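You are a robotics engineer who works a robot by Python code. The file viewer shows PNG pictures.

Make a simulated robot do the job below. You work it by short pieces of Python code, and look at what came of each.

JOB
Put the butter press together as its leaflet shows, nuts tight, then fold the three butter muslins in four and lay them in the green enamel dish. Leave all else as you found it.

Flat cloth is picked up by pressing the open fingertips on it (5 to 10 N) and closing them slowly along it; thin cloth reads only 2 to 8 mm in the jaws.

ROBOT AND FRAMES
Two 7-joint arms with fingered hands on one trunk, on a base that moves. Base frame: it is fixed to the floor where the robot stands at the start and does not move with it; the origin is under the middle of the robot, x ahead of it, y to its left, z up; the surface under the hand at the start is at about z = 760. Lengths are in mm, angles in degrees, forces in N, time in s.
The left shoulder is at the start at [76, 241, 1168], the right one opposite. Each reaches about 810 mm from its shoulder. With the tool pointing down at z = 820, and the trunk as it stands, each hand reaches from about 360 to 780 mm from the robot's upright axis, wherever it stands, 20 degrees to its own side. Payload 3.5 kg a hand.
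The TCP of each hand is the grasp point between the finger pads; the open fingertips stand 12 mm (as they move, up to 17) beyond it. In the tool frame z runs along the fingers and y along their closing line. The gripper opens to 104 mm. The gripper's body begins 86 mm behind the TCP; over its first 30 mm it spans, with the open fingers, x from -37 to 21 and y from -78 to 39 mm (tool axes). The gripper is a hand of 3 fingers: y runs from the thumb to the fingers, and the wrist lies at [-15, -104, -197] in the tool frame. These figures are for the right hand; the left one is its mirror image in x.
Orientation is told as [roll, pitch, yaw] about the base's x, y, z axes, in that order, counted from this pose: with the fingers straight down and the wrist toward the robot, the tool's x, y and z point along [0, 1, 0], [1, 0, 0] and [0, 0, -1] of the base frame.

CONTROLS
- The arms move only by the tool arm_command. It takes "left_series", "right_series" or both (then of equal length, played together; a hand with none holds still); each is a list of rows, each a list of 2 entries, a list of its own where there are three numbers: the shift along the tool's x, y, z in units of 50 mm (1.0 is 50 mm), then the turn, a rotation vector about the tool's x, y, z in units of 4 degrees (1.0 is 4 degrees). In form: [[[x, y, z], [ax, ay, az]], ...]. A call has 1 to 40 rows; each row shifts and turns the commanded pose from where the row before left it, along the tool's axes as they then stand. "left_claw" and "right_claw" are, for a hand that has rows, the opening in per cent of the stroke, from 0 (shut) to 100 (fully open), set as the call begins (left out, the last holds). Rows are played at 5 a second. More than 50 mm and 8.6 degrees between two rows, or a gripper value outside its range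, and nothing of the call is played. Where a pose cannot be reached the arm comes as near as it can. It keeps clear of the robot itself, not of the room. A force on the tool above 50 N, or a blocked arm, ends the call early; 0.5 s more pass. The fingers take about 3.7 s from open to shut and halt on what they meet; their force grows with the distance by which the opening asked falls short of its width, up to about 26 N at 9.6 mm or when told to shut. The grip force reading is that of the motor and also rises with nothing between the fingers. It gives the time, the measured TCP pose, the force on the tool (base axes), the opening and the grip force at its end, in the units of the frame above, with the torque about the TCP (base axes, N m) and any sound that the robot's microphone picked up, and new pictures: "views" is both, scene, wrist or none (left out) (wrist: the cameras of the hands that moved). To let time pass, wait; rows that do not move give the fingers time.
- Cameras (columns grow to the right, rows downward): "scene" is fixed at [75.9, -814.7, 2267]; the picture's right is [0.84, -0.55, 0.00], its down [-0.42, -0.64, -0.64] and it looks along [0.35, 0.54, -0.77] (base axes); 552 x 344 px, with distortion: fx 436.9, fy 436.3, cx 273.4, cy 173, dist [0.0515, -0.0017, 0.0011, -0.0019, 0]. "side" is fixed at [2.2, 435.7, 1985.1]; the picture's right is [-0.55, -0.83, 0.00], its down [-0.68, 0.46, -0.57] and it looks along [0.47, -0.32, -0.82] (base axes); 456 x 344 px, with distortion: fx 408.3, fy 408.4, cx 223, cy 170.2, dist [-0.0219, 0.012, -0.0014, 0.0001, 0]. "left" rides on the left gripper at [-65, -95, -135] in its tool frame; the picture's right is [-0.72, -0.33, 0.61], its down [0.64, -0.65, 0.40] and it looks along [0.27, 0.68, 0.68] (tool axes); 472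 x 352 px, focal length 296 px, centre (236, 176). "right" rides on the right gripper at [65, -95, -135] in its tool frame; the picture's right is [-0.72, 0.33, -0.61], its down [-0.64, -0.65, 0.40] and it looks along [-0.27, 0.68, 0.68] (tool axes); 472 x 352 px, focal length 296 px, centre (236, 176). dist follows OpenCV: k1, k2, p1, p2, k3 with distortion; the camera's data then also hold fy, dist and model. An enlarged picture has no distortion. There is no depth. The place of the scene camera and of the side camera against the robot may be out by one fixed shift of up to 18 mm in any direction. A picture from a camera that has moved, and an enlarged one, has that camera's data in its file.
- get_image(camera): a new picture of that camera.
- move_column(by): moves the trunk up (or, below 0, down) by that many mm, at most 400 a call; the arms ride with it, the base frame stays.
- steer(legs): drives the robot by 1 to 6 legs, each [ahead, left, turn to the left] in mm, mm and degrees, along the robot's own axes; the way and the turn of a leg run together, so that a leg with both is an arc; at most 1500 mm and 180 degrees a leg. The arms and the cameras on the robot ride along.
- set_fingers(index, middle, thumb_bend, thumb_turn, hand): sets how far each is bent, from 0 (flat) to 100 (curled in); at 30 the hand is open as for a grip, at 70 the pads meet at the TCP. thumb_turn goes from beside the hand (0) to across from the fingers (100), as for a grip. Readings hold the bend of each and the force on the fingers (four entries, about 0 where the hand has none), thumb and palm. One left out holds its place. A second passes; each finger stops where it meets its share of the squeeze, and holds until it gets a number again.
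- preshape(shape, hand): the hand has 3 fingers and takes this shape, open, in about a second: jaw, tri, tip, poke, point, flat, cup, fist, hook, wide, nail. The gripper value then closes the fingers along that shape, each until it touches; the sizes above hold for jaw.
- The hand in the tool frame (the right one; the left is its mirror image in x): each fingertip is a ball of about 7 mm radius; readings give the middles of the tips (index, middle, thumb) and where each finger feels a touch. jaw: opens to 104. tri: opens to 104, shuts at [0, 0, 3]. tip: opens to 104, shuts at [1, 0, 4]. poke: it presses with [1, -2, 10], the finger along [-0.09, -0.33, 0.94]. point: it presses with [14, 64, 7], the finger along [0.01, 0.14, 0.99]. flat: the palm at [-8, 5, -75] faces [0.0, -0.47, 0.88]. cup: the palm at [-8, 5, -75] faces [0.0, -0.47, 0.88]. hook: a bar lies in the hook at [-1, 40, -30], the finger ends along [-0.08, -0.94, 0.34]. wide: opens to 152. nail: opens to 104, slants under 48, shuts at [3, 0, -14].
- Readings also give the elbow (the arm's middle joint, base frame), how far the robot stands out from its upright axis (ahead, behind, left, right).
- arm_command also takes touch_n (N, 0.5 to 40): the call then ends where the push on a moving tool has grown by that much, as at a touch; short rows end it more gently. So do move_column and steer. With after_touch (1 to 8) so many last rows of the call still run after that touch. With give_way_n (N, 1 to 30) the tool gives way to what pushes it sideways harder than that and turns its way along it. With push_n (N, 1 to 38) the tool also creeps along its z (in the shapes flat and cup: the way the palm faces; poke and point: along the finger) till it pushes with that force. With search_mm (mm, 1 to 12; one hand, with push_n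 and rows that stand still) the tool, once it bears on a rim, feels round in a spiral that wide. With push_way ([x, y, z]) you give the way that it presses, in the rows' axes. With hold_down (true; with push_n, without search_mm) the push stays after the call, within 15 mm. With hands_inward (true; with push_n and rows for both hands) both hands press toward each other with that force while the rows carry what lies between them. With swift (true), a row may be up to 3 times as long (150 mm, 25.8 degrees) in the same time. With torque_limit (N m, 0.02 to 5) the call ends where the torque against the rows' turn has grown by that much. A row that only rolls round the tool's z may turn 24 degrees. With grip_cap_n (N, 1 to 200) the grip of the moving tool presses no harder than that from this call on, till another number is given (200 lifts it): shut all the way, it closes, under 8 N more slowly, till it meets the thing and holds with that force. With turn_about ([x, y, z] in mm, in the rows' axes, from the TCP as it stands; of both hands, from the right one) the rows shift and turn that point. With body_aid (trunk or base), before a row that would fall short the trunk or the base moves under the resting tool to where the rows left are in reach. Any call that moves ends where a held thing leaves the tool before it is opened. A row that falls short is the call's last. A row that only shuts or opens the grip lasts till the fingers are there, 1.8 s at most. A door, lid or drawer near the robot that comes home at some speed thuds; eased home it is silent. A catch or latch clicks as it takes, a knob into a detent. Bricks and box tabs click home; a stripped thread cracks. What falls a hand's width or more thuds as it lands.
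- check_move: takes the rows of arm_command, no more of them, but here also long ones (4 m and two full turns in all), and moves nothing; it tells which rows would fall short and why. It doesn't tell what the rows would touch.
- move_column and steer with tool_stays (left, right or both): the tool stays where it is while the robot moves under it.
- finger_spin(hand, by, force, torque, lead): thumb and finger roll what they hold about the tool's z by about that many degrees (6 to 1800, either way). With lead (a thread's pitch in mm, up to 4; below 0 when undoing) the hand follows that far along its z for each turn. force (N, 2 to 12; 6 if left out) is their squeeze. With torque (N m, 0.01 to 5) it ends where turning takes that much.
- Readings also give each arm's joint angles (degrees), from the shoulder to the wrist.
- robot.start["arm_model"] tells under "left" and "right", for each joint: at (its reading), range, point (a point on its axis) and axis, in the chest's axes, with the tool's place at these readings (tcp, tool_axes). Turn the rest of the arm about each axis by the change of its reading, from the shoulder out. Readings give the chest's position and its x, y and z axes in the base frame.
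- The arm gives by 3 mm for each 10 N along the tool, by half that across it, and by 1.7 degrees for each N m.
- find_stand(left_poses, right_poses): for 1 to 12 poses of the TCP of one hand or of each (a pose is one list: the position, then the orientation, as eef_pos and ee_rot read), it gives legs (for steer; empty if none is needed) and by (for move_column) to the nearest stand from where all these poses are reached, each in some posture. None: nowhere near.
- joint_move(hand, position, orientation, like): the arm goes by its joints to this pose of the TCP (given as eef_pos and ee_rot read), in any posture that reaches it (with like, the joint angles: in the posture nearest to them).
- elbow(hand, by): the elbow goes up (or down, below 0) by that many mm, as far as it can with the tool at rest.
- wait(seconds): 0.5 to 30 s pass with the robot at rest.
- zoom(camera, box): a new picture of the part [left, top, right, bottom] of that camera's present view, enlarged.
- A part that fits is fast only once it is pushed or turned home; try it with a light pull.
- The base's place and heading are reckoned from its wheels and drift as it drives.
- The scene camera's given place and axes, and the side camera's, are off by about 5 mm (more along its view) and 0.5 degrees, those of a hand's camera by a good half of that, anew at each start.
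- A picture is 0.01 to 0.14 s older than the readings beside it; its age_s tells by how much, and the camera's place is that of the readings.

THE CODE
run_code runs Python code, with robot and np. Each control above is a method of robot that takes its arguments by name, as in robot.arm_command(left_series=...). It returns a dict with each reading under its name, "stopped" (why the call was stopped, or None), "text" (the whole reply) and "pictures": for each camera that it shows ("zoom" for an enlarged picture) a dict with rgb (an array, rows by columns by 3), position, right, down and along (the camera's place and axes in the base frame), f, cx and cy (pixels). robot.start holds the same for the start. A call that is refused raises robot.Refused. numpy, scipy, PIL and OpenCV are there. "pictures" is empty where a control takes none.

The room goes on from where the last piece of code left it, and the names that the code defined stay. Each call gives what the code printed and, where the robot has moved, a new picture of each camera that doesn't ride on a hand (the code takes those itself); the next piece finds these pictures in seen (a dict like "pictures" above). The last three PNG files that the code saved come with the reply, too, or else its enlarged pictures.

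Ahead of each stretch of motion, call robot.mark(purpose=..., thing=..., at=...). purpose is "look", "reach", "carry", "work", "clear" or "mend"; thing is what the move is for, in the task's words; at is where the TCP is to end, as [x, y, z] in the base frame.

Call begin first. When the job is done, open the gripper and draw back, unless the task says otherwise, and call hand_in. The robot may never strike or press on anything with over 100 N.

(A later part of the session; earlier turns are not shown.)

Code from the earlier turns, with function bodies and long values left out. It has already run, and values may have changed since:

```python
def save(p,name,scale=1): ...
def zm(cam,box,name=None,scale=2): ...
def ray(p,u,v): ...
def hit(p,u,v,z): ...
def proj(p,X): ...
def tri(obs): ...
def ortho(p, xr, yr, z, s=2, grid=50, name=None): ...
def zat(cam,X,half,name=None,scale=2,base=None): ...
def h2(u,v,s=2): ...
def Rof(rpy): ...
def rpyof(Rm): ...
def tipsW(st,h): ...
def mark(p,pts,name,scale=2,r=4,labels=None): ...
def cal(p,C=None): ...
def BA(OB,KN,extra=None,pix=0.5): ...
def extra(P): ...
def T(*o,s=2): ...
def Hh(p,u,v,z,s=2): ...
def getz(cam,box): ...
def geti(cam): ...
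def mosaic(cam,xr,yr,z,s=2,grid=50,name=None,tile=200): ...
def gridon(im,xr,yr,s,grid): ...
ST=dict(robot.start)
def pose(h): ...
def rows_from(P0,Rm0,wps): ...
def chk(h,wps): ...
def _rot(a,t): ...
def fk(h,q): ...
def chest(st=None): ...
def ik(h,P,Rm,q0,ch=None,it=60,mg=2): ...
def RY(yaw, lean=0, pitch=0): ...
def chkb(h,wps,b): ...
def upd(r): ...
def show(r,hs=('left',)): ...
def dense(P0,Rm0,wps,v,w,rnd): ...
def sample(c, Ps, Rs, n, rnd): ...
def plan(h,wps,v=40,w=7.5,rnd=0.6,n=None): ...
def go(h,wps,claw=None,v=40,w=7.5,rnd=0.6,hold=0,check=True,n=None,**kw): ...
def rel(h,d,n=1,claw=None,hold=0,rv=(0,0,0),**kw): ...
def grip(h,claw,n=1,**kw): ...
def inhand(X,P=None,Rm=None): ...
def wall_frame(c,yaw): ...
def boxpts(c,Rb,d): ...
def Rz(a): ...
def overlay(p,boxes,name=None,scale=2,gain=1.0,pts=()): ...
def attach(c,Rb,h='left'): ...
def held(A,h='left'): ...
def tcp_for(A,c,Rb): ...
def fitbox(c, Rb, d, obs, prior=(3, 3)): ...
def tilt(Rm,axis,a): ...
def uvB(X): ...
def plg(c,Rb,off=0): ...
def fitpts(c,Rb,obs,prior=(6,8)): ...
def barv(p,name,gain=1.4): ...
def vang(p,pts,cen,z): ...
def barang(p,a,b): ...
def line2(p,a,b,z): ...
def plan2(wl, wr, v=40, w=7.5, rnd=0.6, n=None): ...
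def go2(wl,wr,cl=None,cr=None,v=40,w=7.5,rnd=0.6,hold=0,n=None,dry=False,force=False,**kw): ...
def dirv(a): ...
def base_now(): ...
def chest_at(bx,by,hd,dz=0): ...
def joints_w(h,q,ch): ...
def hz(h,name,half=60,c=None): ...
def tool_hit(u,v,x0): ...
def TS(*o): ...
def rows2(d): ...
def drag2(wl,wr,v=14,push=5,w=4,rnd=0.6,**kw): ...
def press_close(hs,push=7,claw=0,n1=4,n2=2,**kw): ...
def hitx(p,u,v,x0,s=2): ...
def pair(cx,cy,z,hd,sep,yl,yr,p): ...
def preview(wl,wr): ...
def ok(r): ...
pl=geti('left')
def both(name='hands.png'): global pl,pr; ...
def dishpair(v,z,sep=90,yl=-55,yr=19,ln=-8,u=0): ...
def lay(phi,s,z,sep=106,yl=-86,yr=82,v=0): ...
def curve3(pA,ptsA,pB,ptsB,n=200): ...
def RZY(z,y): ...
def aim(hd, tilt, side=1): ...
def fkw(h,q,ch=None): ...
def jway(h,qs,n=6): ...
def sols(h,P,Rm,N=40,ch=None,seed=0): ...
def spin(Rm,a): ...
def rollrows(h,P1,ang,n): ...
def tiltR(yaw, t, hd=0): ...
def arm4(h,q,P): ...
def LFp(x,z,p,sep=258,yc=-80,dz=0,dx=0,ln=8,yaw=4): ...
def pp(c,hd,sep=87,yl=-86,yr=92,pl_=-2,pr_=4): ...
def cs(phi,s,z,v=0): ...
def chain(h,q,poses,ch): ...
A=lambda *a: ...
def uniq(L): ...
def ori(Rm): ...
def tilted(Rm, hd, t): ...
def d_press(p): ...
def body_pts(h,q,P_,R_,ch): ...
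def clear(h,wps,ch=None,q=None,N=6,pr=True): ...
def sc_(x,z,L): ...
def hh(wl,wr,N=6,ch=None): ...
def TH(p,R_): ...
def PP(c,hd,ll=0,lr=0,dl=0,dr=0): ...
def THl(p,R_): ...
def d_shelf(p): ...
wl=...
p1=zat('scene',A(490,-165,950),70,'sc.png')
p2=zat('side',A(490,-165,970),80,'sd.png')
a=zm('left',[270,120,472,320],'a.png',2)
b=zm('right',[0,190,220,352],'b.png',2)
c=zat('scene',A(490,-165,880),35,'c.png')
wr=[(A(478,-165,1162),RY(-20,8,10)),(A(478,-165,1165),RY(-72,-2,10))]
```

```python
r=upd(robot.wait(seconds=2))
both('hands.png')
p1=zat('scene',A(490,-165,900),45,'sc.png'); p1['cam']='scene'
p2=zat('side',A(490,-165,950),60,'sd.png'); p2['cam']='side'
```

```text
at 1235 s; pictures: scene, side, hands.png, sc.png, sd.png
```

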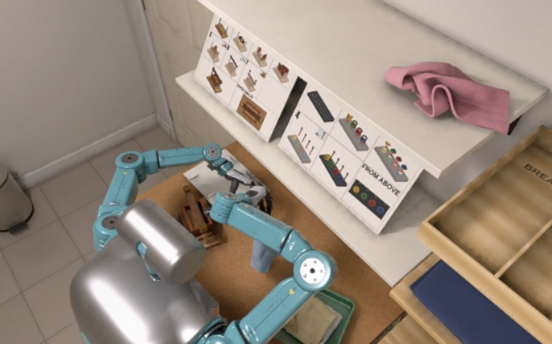

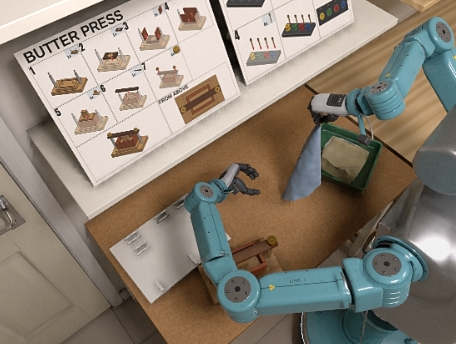

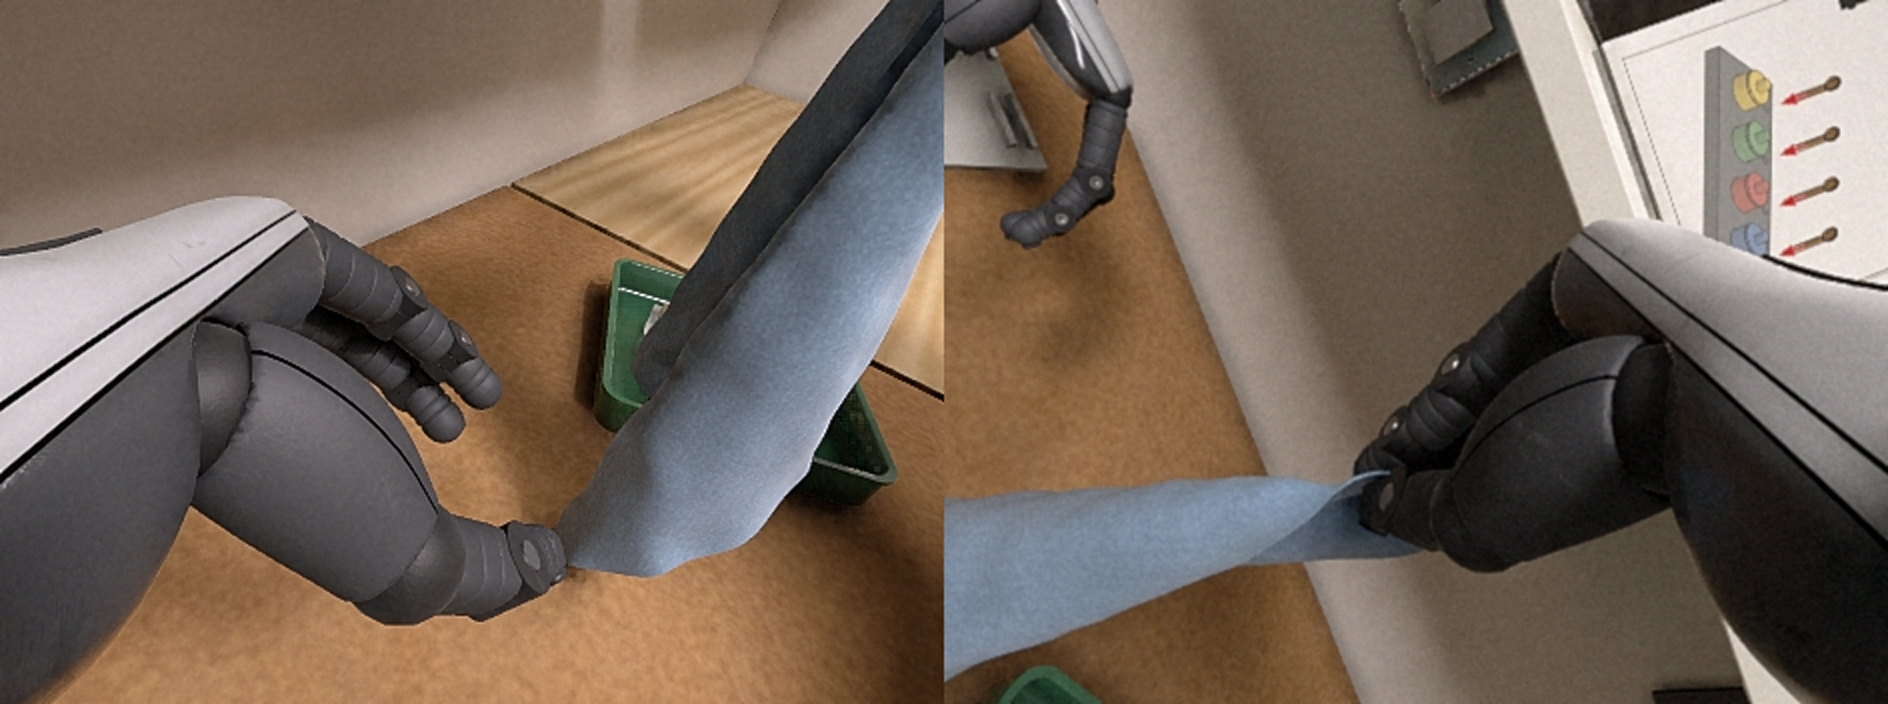

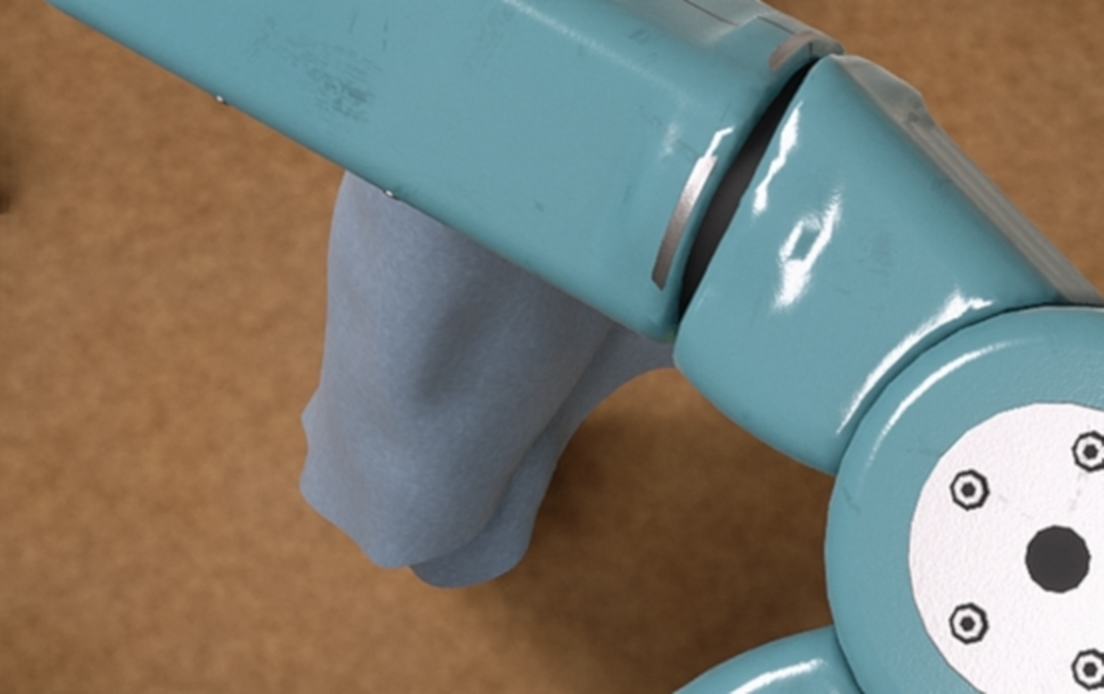

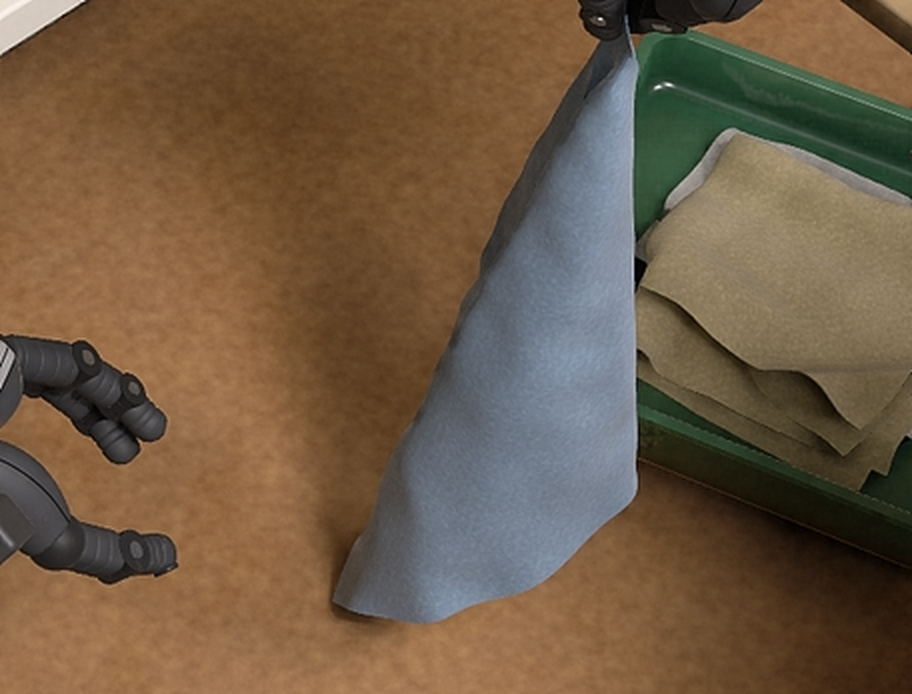

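```python
wr=[(A(478,-165,1162),RY(-20,8,10)),(A(475,-165,1165),RY(-66,-2,10))]
robot.mark(purpose='work',thing='blue butter muslin',at=[475,-165,1165])
r=go('right',wr,v=30,w=7,hold=4); print(ST['right_elbow'])
r=upd(robot.wait(seconds=1.5))
both('hands.png')
p1=zat('scene',A(480,-165,920),55,'sc.png'); p1['cam']='scene'
p2=zat('side',A(480,-165,950),60,'sd.png'); p2['cam']='side'
```

```text
t 1239.7 stopped: None
right pos [475.0, -165.1, 1165.2] rot [1.9, -10.0, -66.2] F [-0.1, -0.1, 0.2] T [0.06, 0.02, 0.05] gap 0.0 gf 11.9 tips [[5.7, 0.2, 3.6], [-10.5, -1.8, 3.3], [-0.9, -9.5, 2.6]] ff [0.0, 0.0, 0.1, 0.1, 0.0, 0.0] q [150.7, -15.5, -117.6, 71.8, 123.2, -115.2, 142.4]
left_mean force: [-0.15, -0.67, -1.62] | right_mean force: [-0.09, -0.04, -0.06] | right joints allow a turn about the tool's z of: [10.0, -240.0]
[334.0, -318.0, 1376.0]
at 1242 s; pictures: scene, side, hands.png, sc.png, sd.png
```

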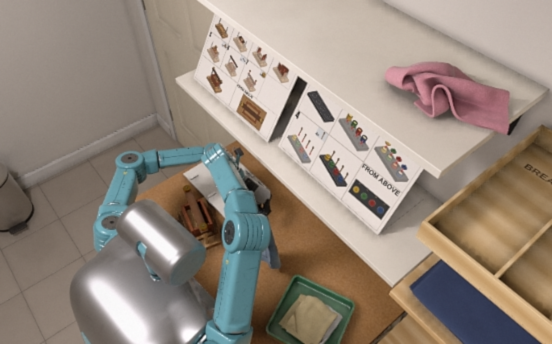

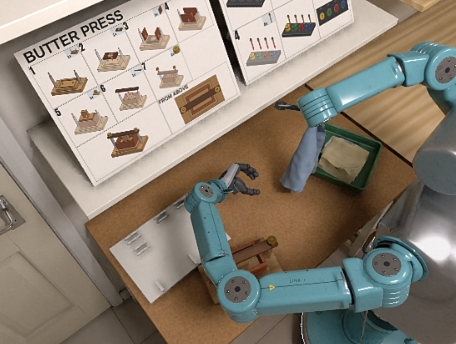

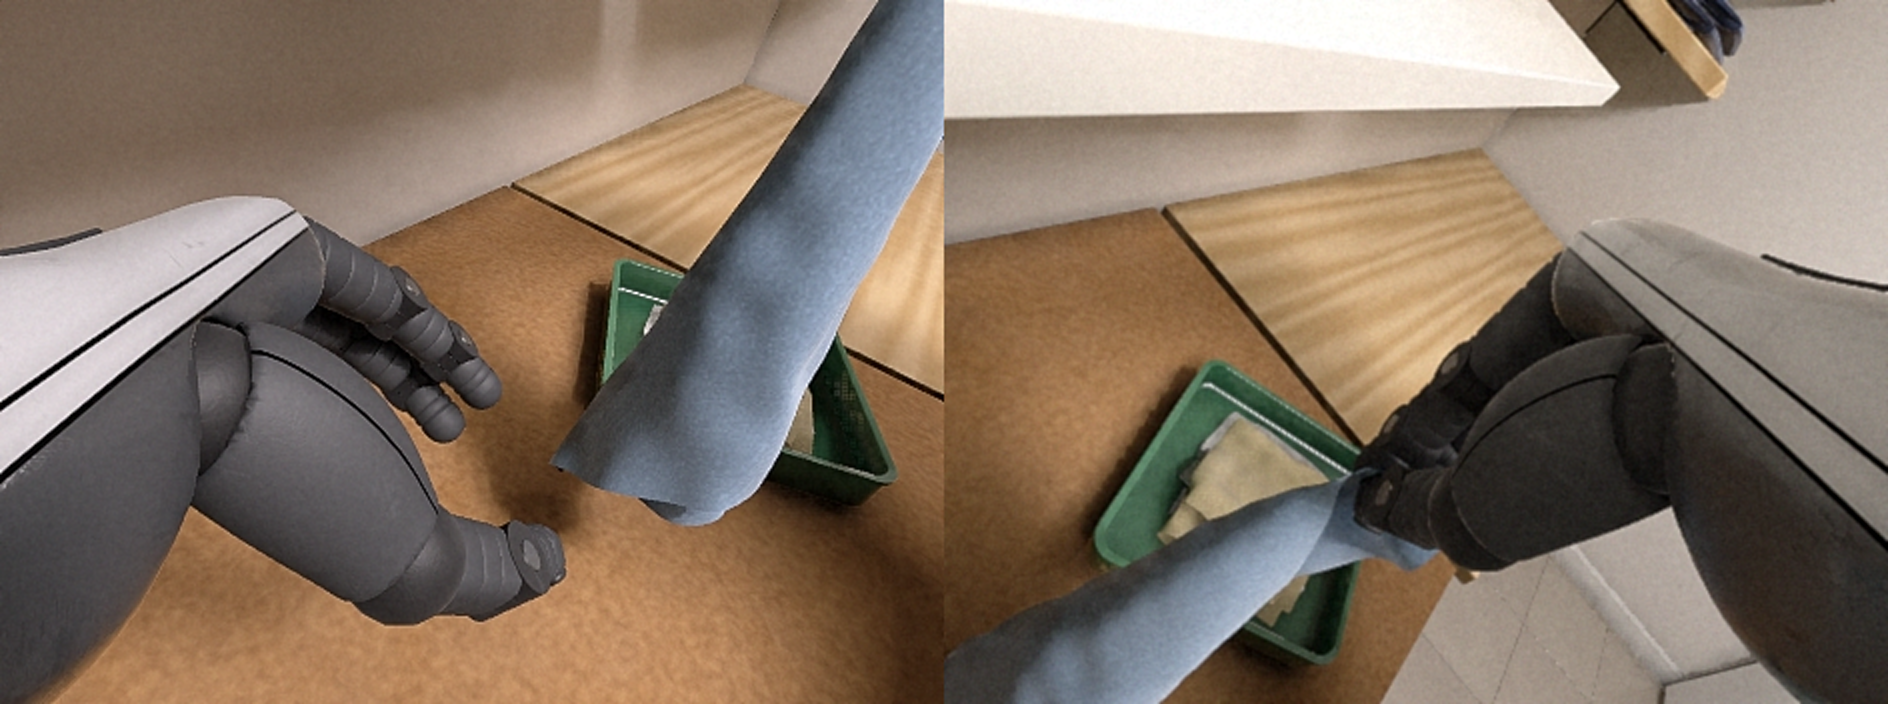

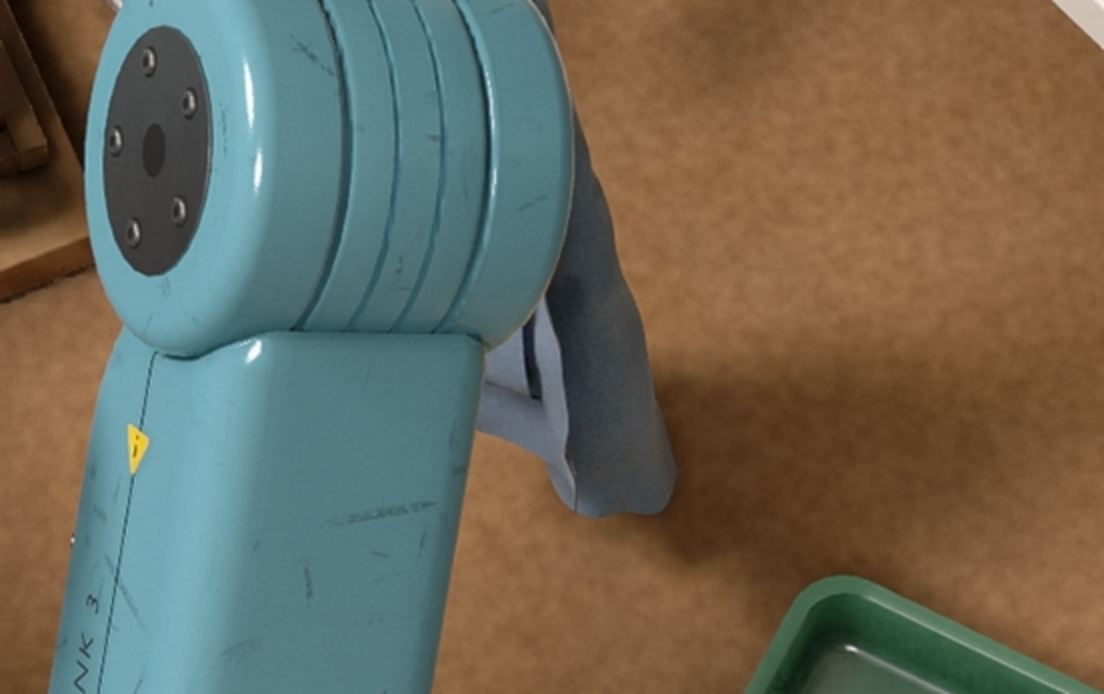

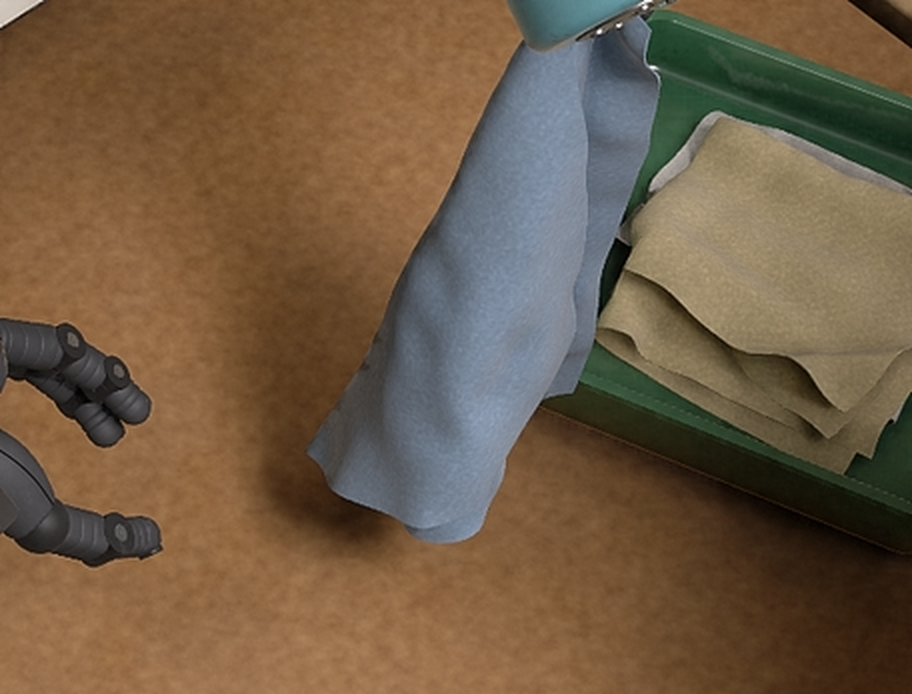

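```python
a=zm('left',[260,160,420,280],'a.png',2); a['cam']='left'
b=zat('side',A(480,-150,890),30,'b.png'); b['cam']='side'
c=zat('scene',A(485,-175,880),28,'c.png'); c['cam']='scene'
K=pose('right')[0]
for n_,u,v in [('p1',(552,463),(306,453)),('p2',(685,513),(425,528))]:
    X,e=TS((pl,*u),(p2,*v)); print(n_,X,e,np.linalg.norm(X-K).round())
```

```text
p1 [ 528.9 -120.8  835.6] [0.6 0.6] 337.0
p2 [ 455.5 -121.8  869.3] [1.3 1.3] 300.0
at 1242 s; pictures: a.png, b.png, c.png
```

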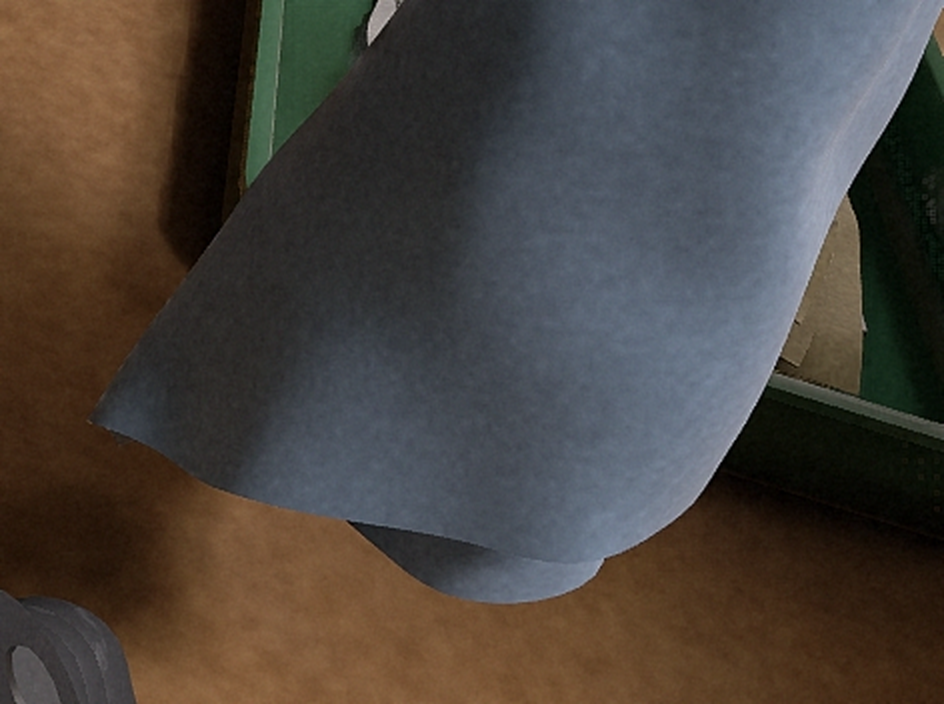

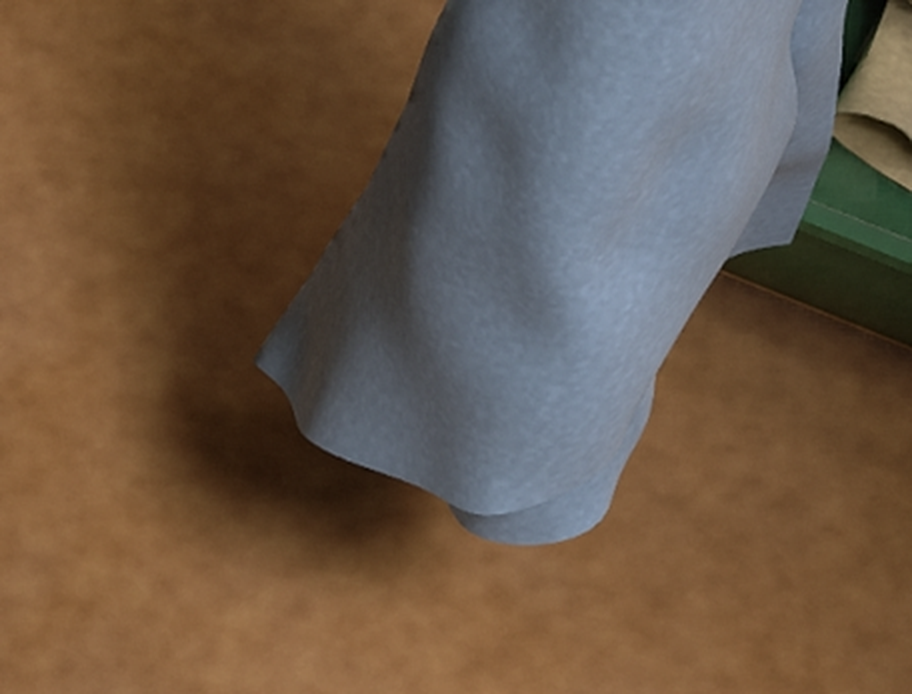

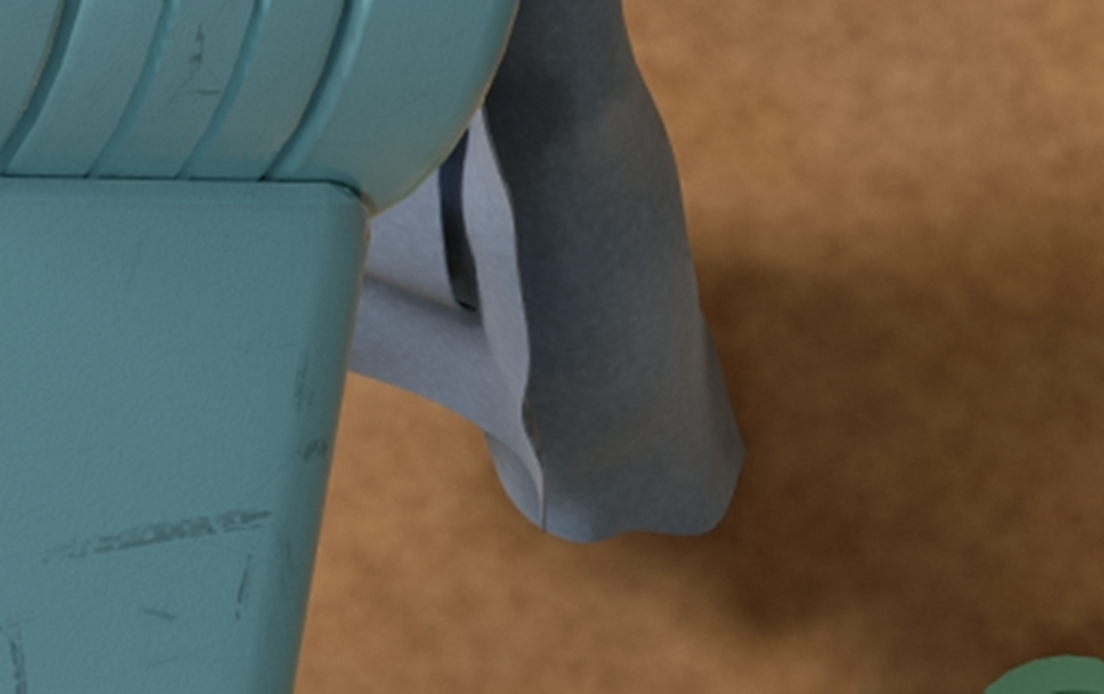

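```python
X,e=TS((b,793,243),(c,545,530)); print('a corner',X,e,np.linalg.norm(X-K).round())
for yw,ln,pt in [(75,45,-5),(80,55,-8),(70,50,-15),(90,60,-10)]:
    wr=[(A(478,-165,1165),RY(0,8,8)),(A(484,-165,1165),RY(45,25,0)),(A(490,-165,1165),RY(yw,ln,pt))]
    print(yw,ln,pt); clear('right',wr); hh(None,wr); go2(None,wr,v=30,w=8,dry=True)
```

```text
a corner [ 469.2 -213.1  882.7] [0.5 0.5] 287.0
75 45 -5
right {'err': (0.0, [490.0, -165.0, 1165.0]), 'shelf': (33, 'finger', [480.0, -165.0, 1165.0]), 'press': (317, 'finger', [490.0, -165.0, 1165.0]), 'low': (429, 'knuckle', [490.0, -165.0, 1165.0])} [ 149.   18. -102.  121.   78.  -70.   34.]
hand-hand (188, 'cam', 'cam', 0, np.float64(0.33))
ok 21 rows
80 55 -8
right {'err': (0.0, [490.0, -165.0, 1165.0]), 'shelf': (33, 'finger', [480.0, -165.0, 1165.0]), 'press': (312, 'finger', [490.0, -165.0, 1165.0]), 'low': (414, 'cam', [490.0, -165.0, 1165.0])} [ 152.   15. -105.  125.   71.  -71.   37.]
hand-hand (188, 'cam', 'cam', 0, np.float64(0.33))
ok 22 rows
70 50 -15
right {'err': (0.0, [490.0, -165.0, 1165.0]), 'shelf': (33, 'finger', [480.0, -165.0, 1165.0]), 'press': (314, 'finger', [490.0, -165.0, 1165.0]), 'low': (420, 'knuckle', [490.0, -165.0, 1165.0])} [ 151.    6. -105.  112.   84.  -81.   37.]
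hand-hand (188, 'cam', 'cam', 0, np.float64(0.33))
ok 21 rows
90 60 -10
right {'err': (0.0, [490.0, -165.0, 1165.0]), 'shelf': (33, 'finger', [480.0, -165.0, 1165.0]), 'press': (308, 'finger', [490.0, -165.0, 1165.0]), 'low': (401, 'cam', [490.0, -165.0, 1165.0])} [ 152.   18. -106.  131.   62.  -68.   34.]
hand-hand (188, 'cam', 'cam', 0, np.float64(0.33))
ok 23 rows
at 1242 s; pictures: scene, side
```

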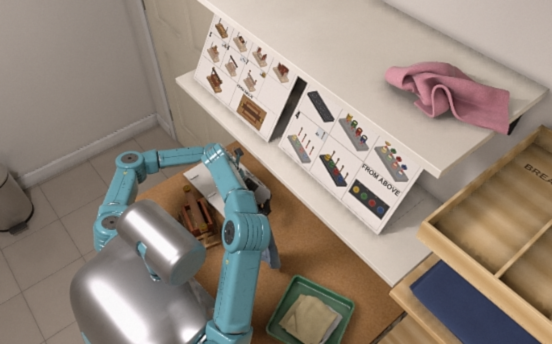

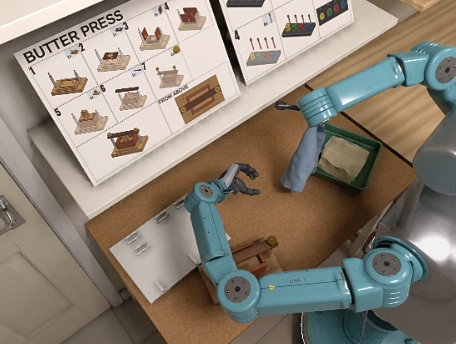

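```python
wr=[(A(476,-165,1165),RY(0,8,8)),(A(480,-165,1165),RY(45,25,0)),(A(488,-165,1165),RY(78,56,-8))]
robot.mark(purpose='work',thing='blue butter muslin',at=[488,-165,1165])
r=go('right',wr,v=30,w=8,hold=3); print(ST['right_elbow'])
r=upd(robot.wait(seconds=2.5))
both('hands.png')
p1=zat('scene',A(480,-165,940),60,'sc.png'); p1['cam']='scene'
p2=zat('side',A(480,-165,960),70,'sd.png'); p2['cam']='side'
```

```text
t 1246.7 stopped: None
right pos [487.8, -164.6, 1166.2] rot [-56.2, 4.5, 71.3] F [0.1, -0.8, 0.6] T [0.11, 0.12, 0.11] gap 0.0 gf 12.2 tips [[5.8, -2.1, 2.7], [-10.8, -0.1, 3.8], [-2.1, -8.2, 3.4]] ff [0.0, 0.0, 0.0, 0.0, 0.0, 0.0] q [144.0, 14.3, -98.1, 124.8, 67.8, -81.7, 35.6]
left_mean force: [-0.93, -0.67, -1.28] | right_mean force: [0.17, -0.57, 0.91] | right joints allow a turn about the tool's z of: [100.0, -150.0]
[395.0, -461.0, 1371.0]
at 1249 s; pictures: scene, side, hands.png, sc.png, sd.png
```

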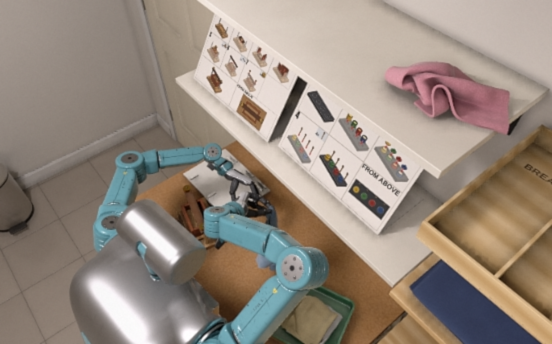

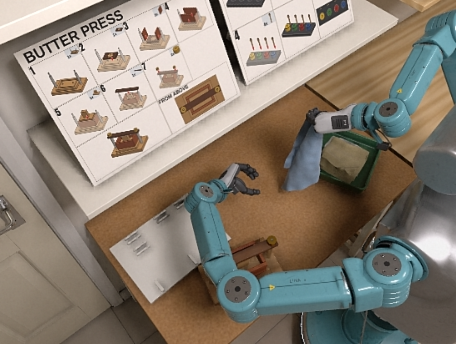

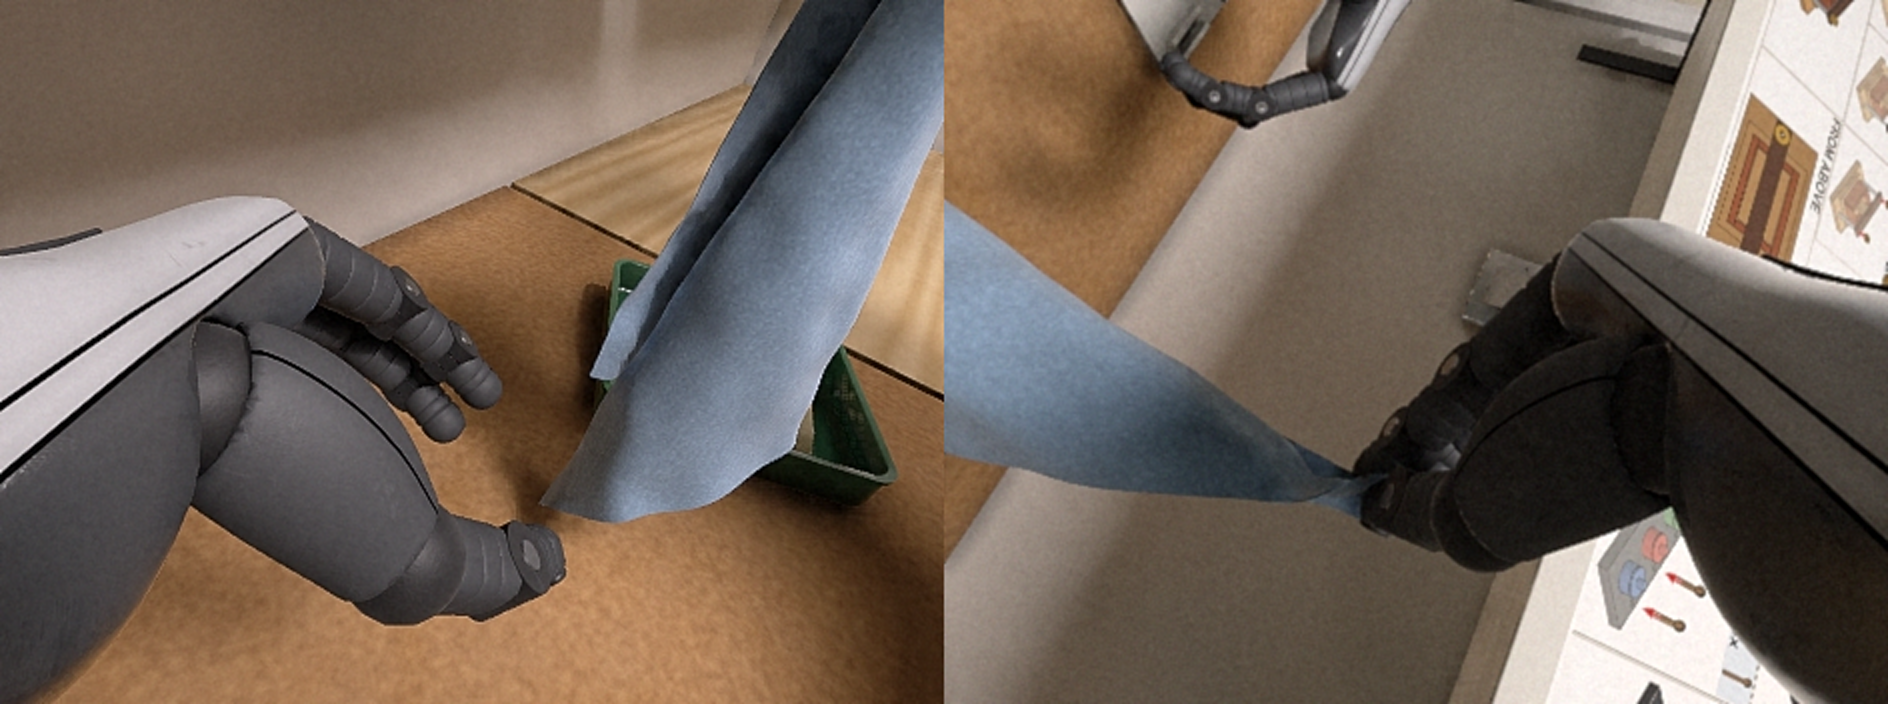

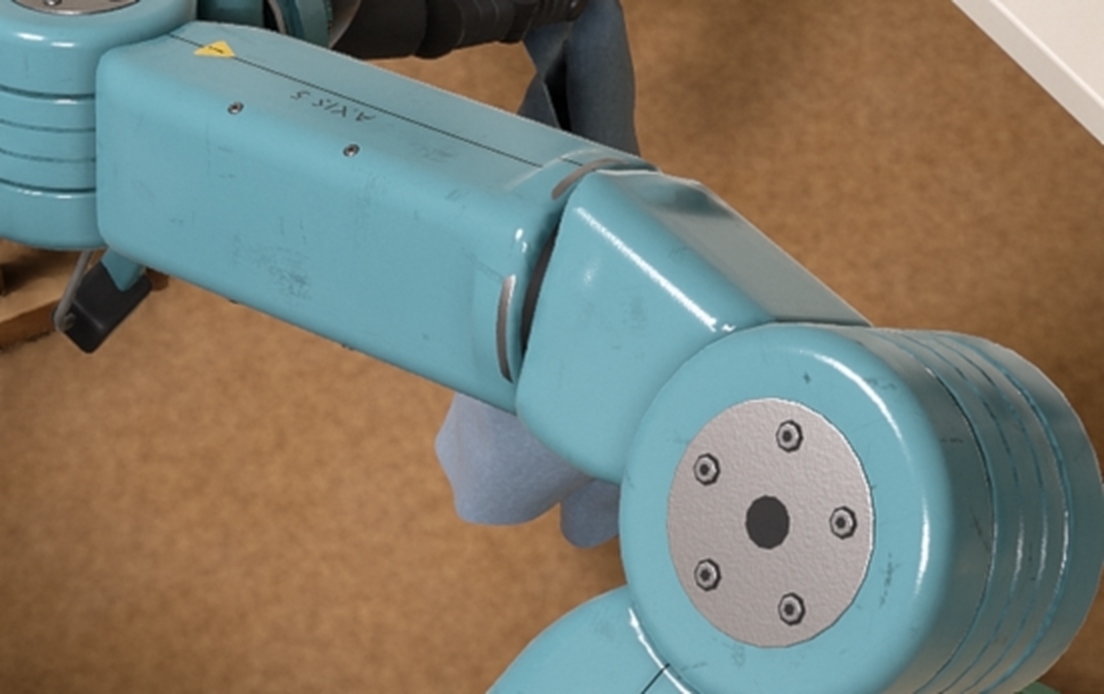

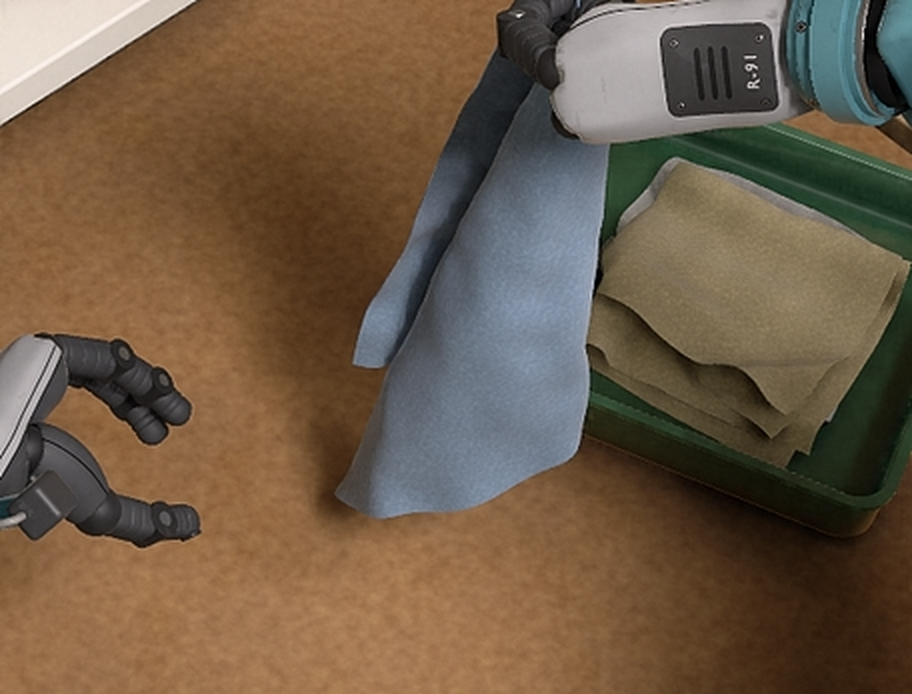

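```python
K=pose('right')[0]
for n_,u,v in [('a',(591,376),(354,365)),('low',(540,503),(335,495)),('P2',(795,450),(578,457)),('hem',(620,522),(380,518))]:
    X,e=TS((pl,*u),(p2,*v)); print(n_,X,e,np.linalg.norm(X-K).round())
X,e=TS((pl,795,450),(p1,435,448)); print(X,e,np.linalg.norm(X-K).round())
a=zm('left',[255,130,425,270],'a.png',2); a['cam']='left'
b=zat('side',A(490,-150,900),36,'b.png'); b['cam']='side'
c=hz('right','c.png',110)
```

```text
a [ 533.7 -135.2  894.9] [0.6 0.6] 277.0
low [ 530.2 -137.   777.6] [0.2 0.2] 392.0
P2 [ 432.2 -195.5  887. ] [1.7 1.7] 286.0
hem [ 478.8 -116.4  839.1] [1.3 1.3] 331.0
[ 434.8 -167.7  905.3] [2.3 2.3] 266.0
at 1249 s; pictures: a.png, b.png, c.png
```

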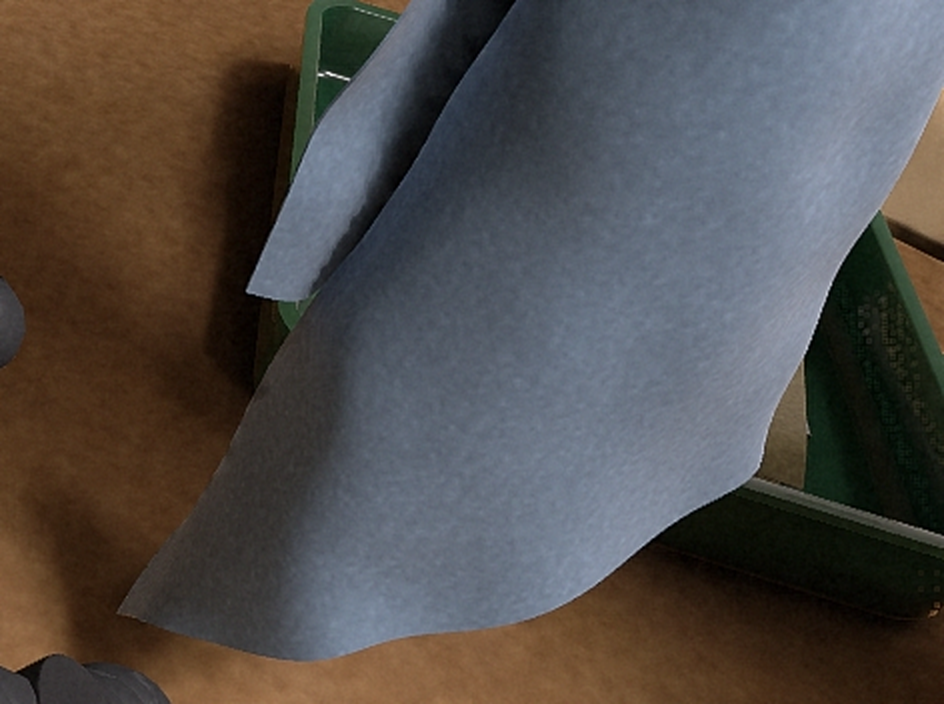

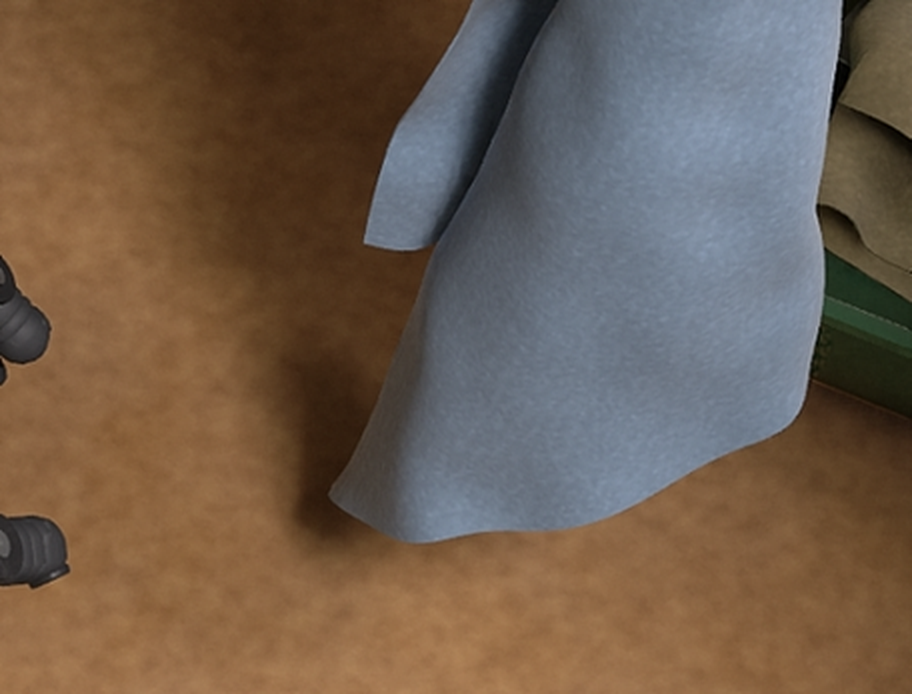

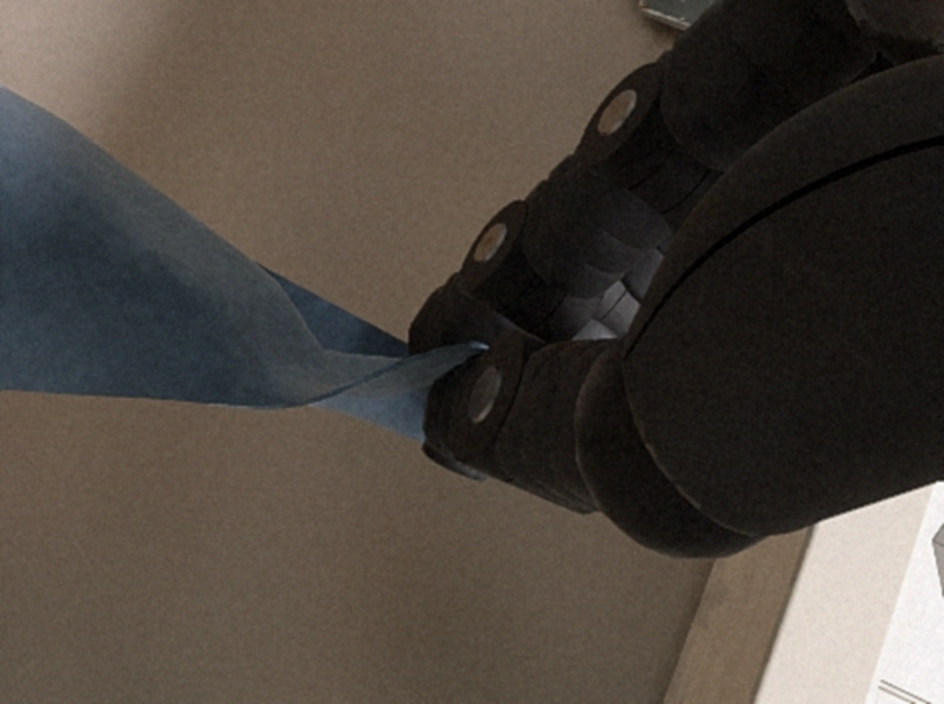

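```python
print('tip',TS((a,247,292),(b,364,243)))
print('hem'); curve3(a,[(262,297),(280,300),(298,301),(312,297)],b,[(364,243),(385,248),(410,250),(430,247),(440,238)])
print('edge'); curve3(a,[(270,235),(295,175),(322,120),(360,70),(400,15)],b,[(364,243),(378,190),(390,145),(400,122),(430,75),(455,35),(472,0)])
print('front sheet edge'); curve3(a,[(180,530),(240,425),(310,300),(380,210),(440,115)],b,[(329,495),(370,420),(405,330),(435,250),(480,170),(520,60),(555,0)])
c=zat('scene',A(530,-150,900),25,'c.png'); c['cam']='scene'
```

```text
tip (array([ 534.1, -135.1,  895. ]), array([1., 1.]))
hem
(262, 297) -> [394. 249.] [ 532.8 -144.6  887.9] 0.0
(280, 300) -> [437. 241.] [ 534.1 -161.5  876.6] 0.0
(298, 301) -> [430. 247.] [ 528.2 -153.2  886.4] 0.7
(312, 297) -> [430. 247.] [ 524.9 -149.7  892.6] 1.0
edge
(270, 235) -> [372. 213.] [ 533.4 -134.   911.5] 0.0
(295, 175) -> [382. 174.] [ 534.2 -135.6  926.4] 0.0
(322, 120) -> [392. 140.] [ 533.9 -136.4  940.4] 0.0
(360, 70) -> [404. 116.] [ 530.7 -135.2  955. ] 0.0
(400, 15) -> [423.  85.] [ 529.  -137.9  967.7] 0.0
front sheet edge
(180, 530) -> [365. 430.] [ 525.8 -140.3  814.5] 0.0
(240, 425) -> [399. 346.] [ 525.2 -145.8  851.1] 0.1
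(310, 300) -> [433. 256.] [ 524.1 -149.6  891. ] 0.1
(380, 210) -> [463. 201.] [ 519.3 -150.5  920.5] 0.1
(440, 115) -> [491. 139.] [ 518.4 -154.9  944.4] 0.1
at 1249 s; pictures: c.png
```

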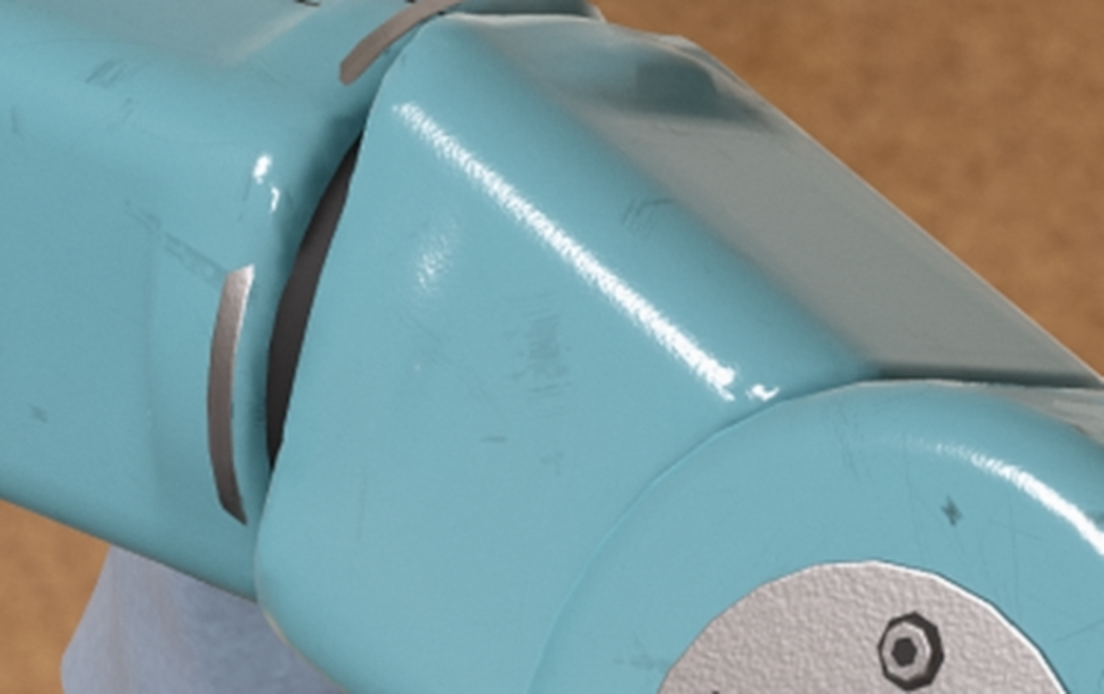

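```python
Rl=aim(-104,56,-1)
G=A(533,-149,913); Pg=G-Rl[:,2]*3.5+Rl[:,1]*9
wl=[(A(535,-50,965),aim(-110,55,-1)),(Pg-Rl[:,2]*42,Rl)]
print(Pg); clear('left',wl+[(Pg,Rl)]); hh(wl+[(Pg,Rl)],None)
robot.mark(purpose='reach',thing='blue butter muslin',at=[float(v) for v in Pg.round()])
r=go('left',wl,claw=23,v=25,hold=2)
a=hz('left','a.png',80,c=(533,-140,910))
b=zat('side',A(530,-135,915),24,'b.png'); b['cam']='side'
P,Rm=pose('left')
for t in ST['left_fingertips']: print((P+Rm@np.array(t)).round(1))
```

```text
[ 542.4 -148.4  915. ]
left {'err': (0.1, [549.0, -120.0, 935.0]), 'shelf': (77, 'wrist', [506.0, 0.0, 965.0]), 'press': (81, 'wrist', [542.0, -148.0, 915.0]), 'low': (166, 'knuckle', [542.0, -148.0, 915.0])} [ 83.  37. -95.  93. 124. -20.  14.]
hand-hand (111, 'cam', 'finger', 2, np.float64(0.67))
t 1251.7 stopped: None
left pos [550.4, -114.3, 939.2] rot [-55.9, -0.2, -14.2] F [-1.1, -0.3, -1.7] T [-0.19, -0.15, 0.18] gap 23.8 gf 0.1 tips [[-6.1, 19.1, 4.0], [11.1, 19.2, 4.0], [-0.1, -20.1, 3.2]] ff [0.1, 0.1, 0.0, 0.1, 0.0, 0.0] q [82.7, 40.5, -89.8, 91.4, 126.5, -26.8, 11.0]
left_mean force: [-0.91, -0.62, -1.61] | right_mean force: [0.3, -0.74, 0.77] | left joints allow a turn about the tool's z of: [80.0, -140.0]
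[ 567.3 -125.5  942.1]
[ 569.8 -116.2  927.8]
[ 530.3 -112.   937.4]
at 1252 s; pictures: scene, side, a.png, b.png
```

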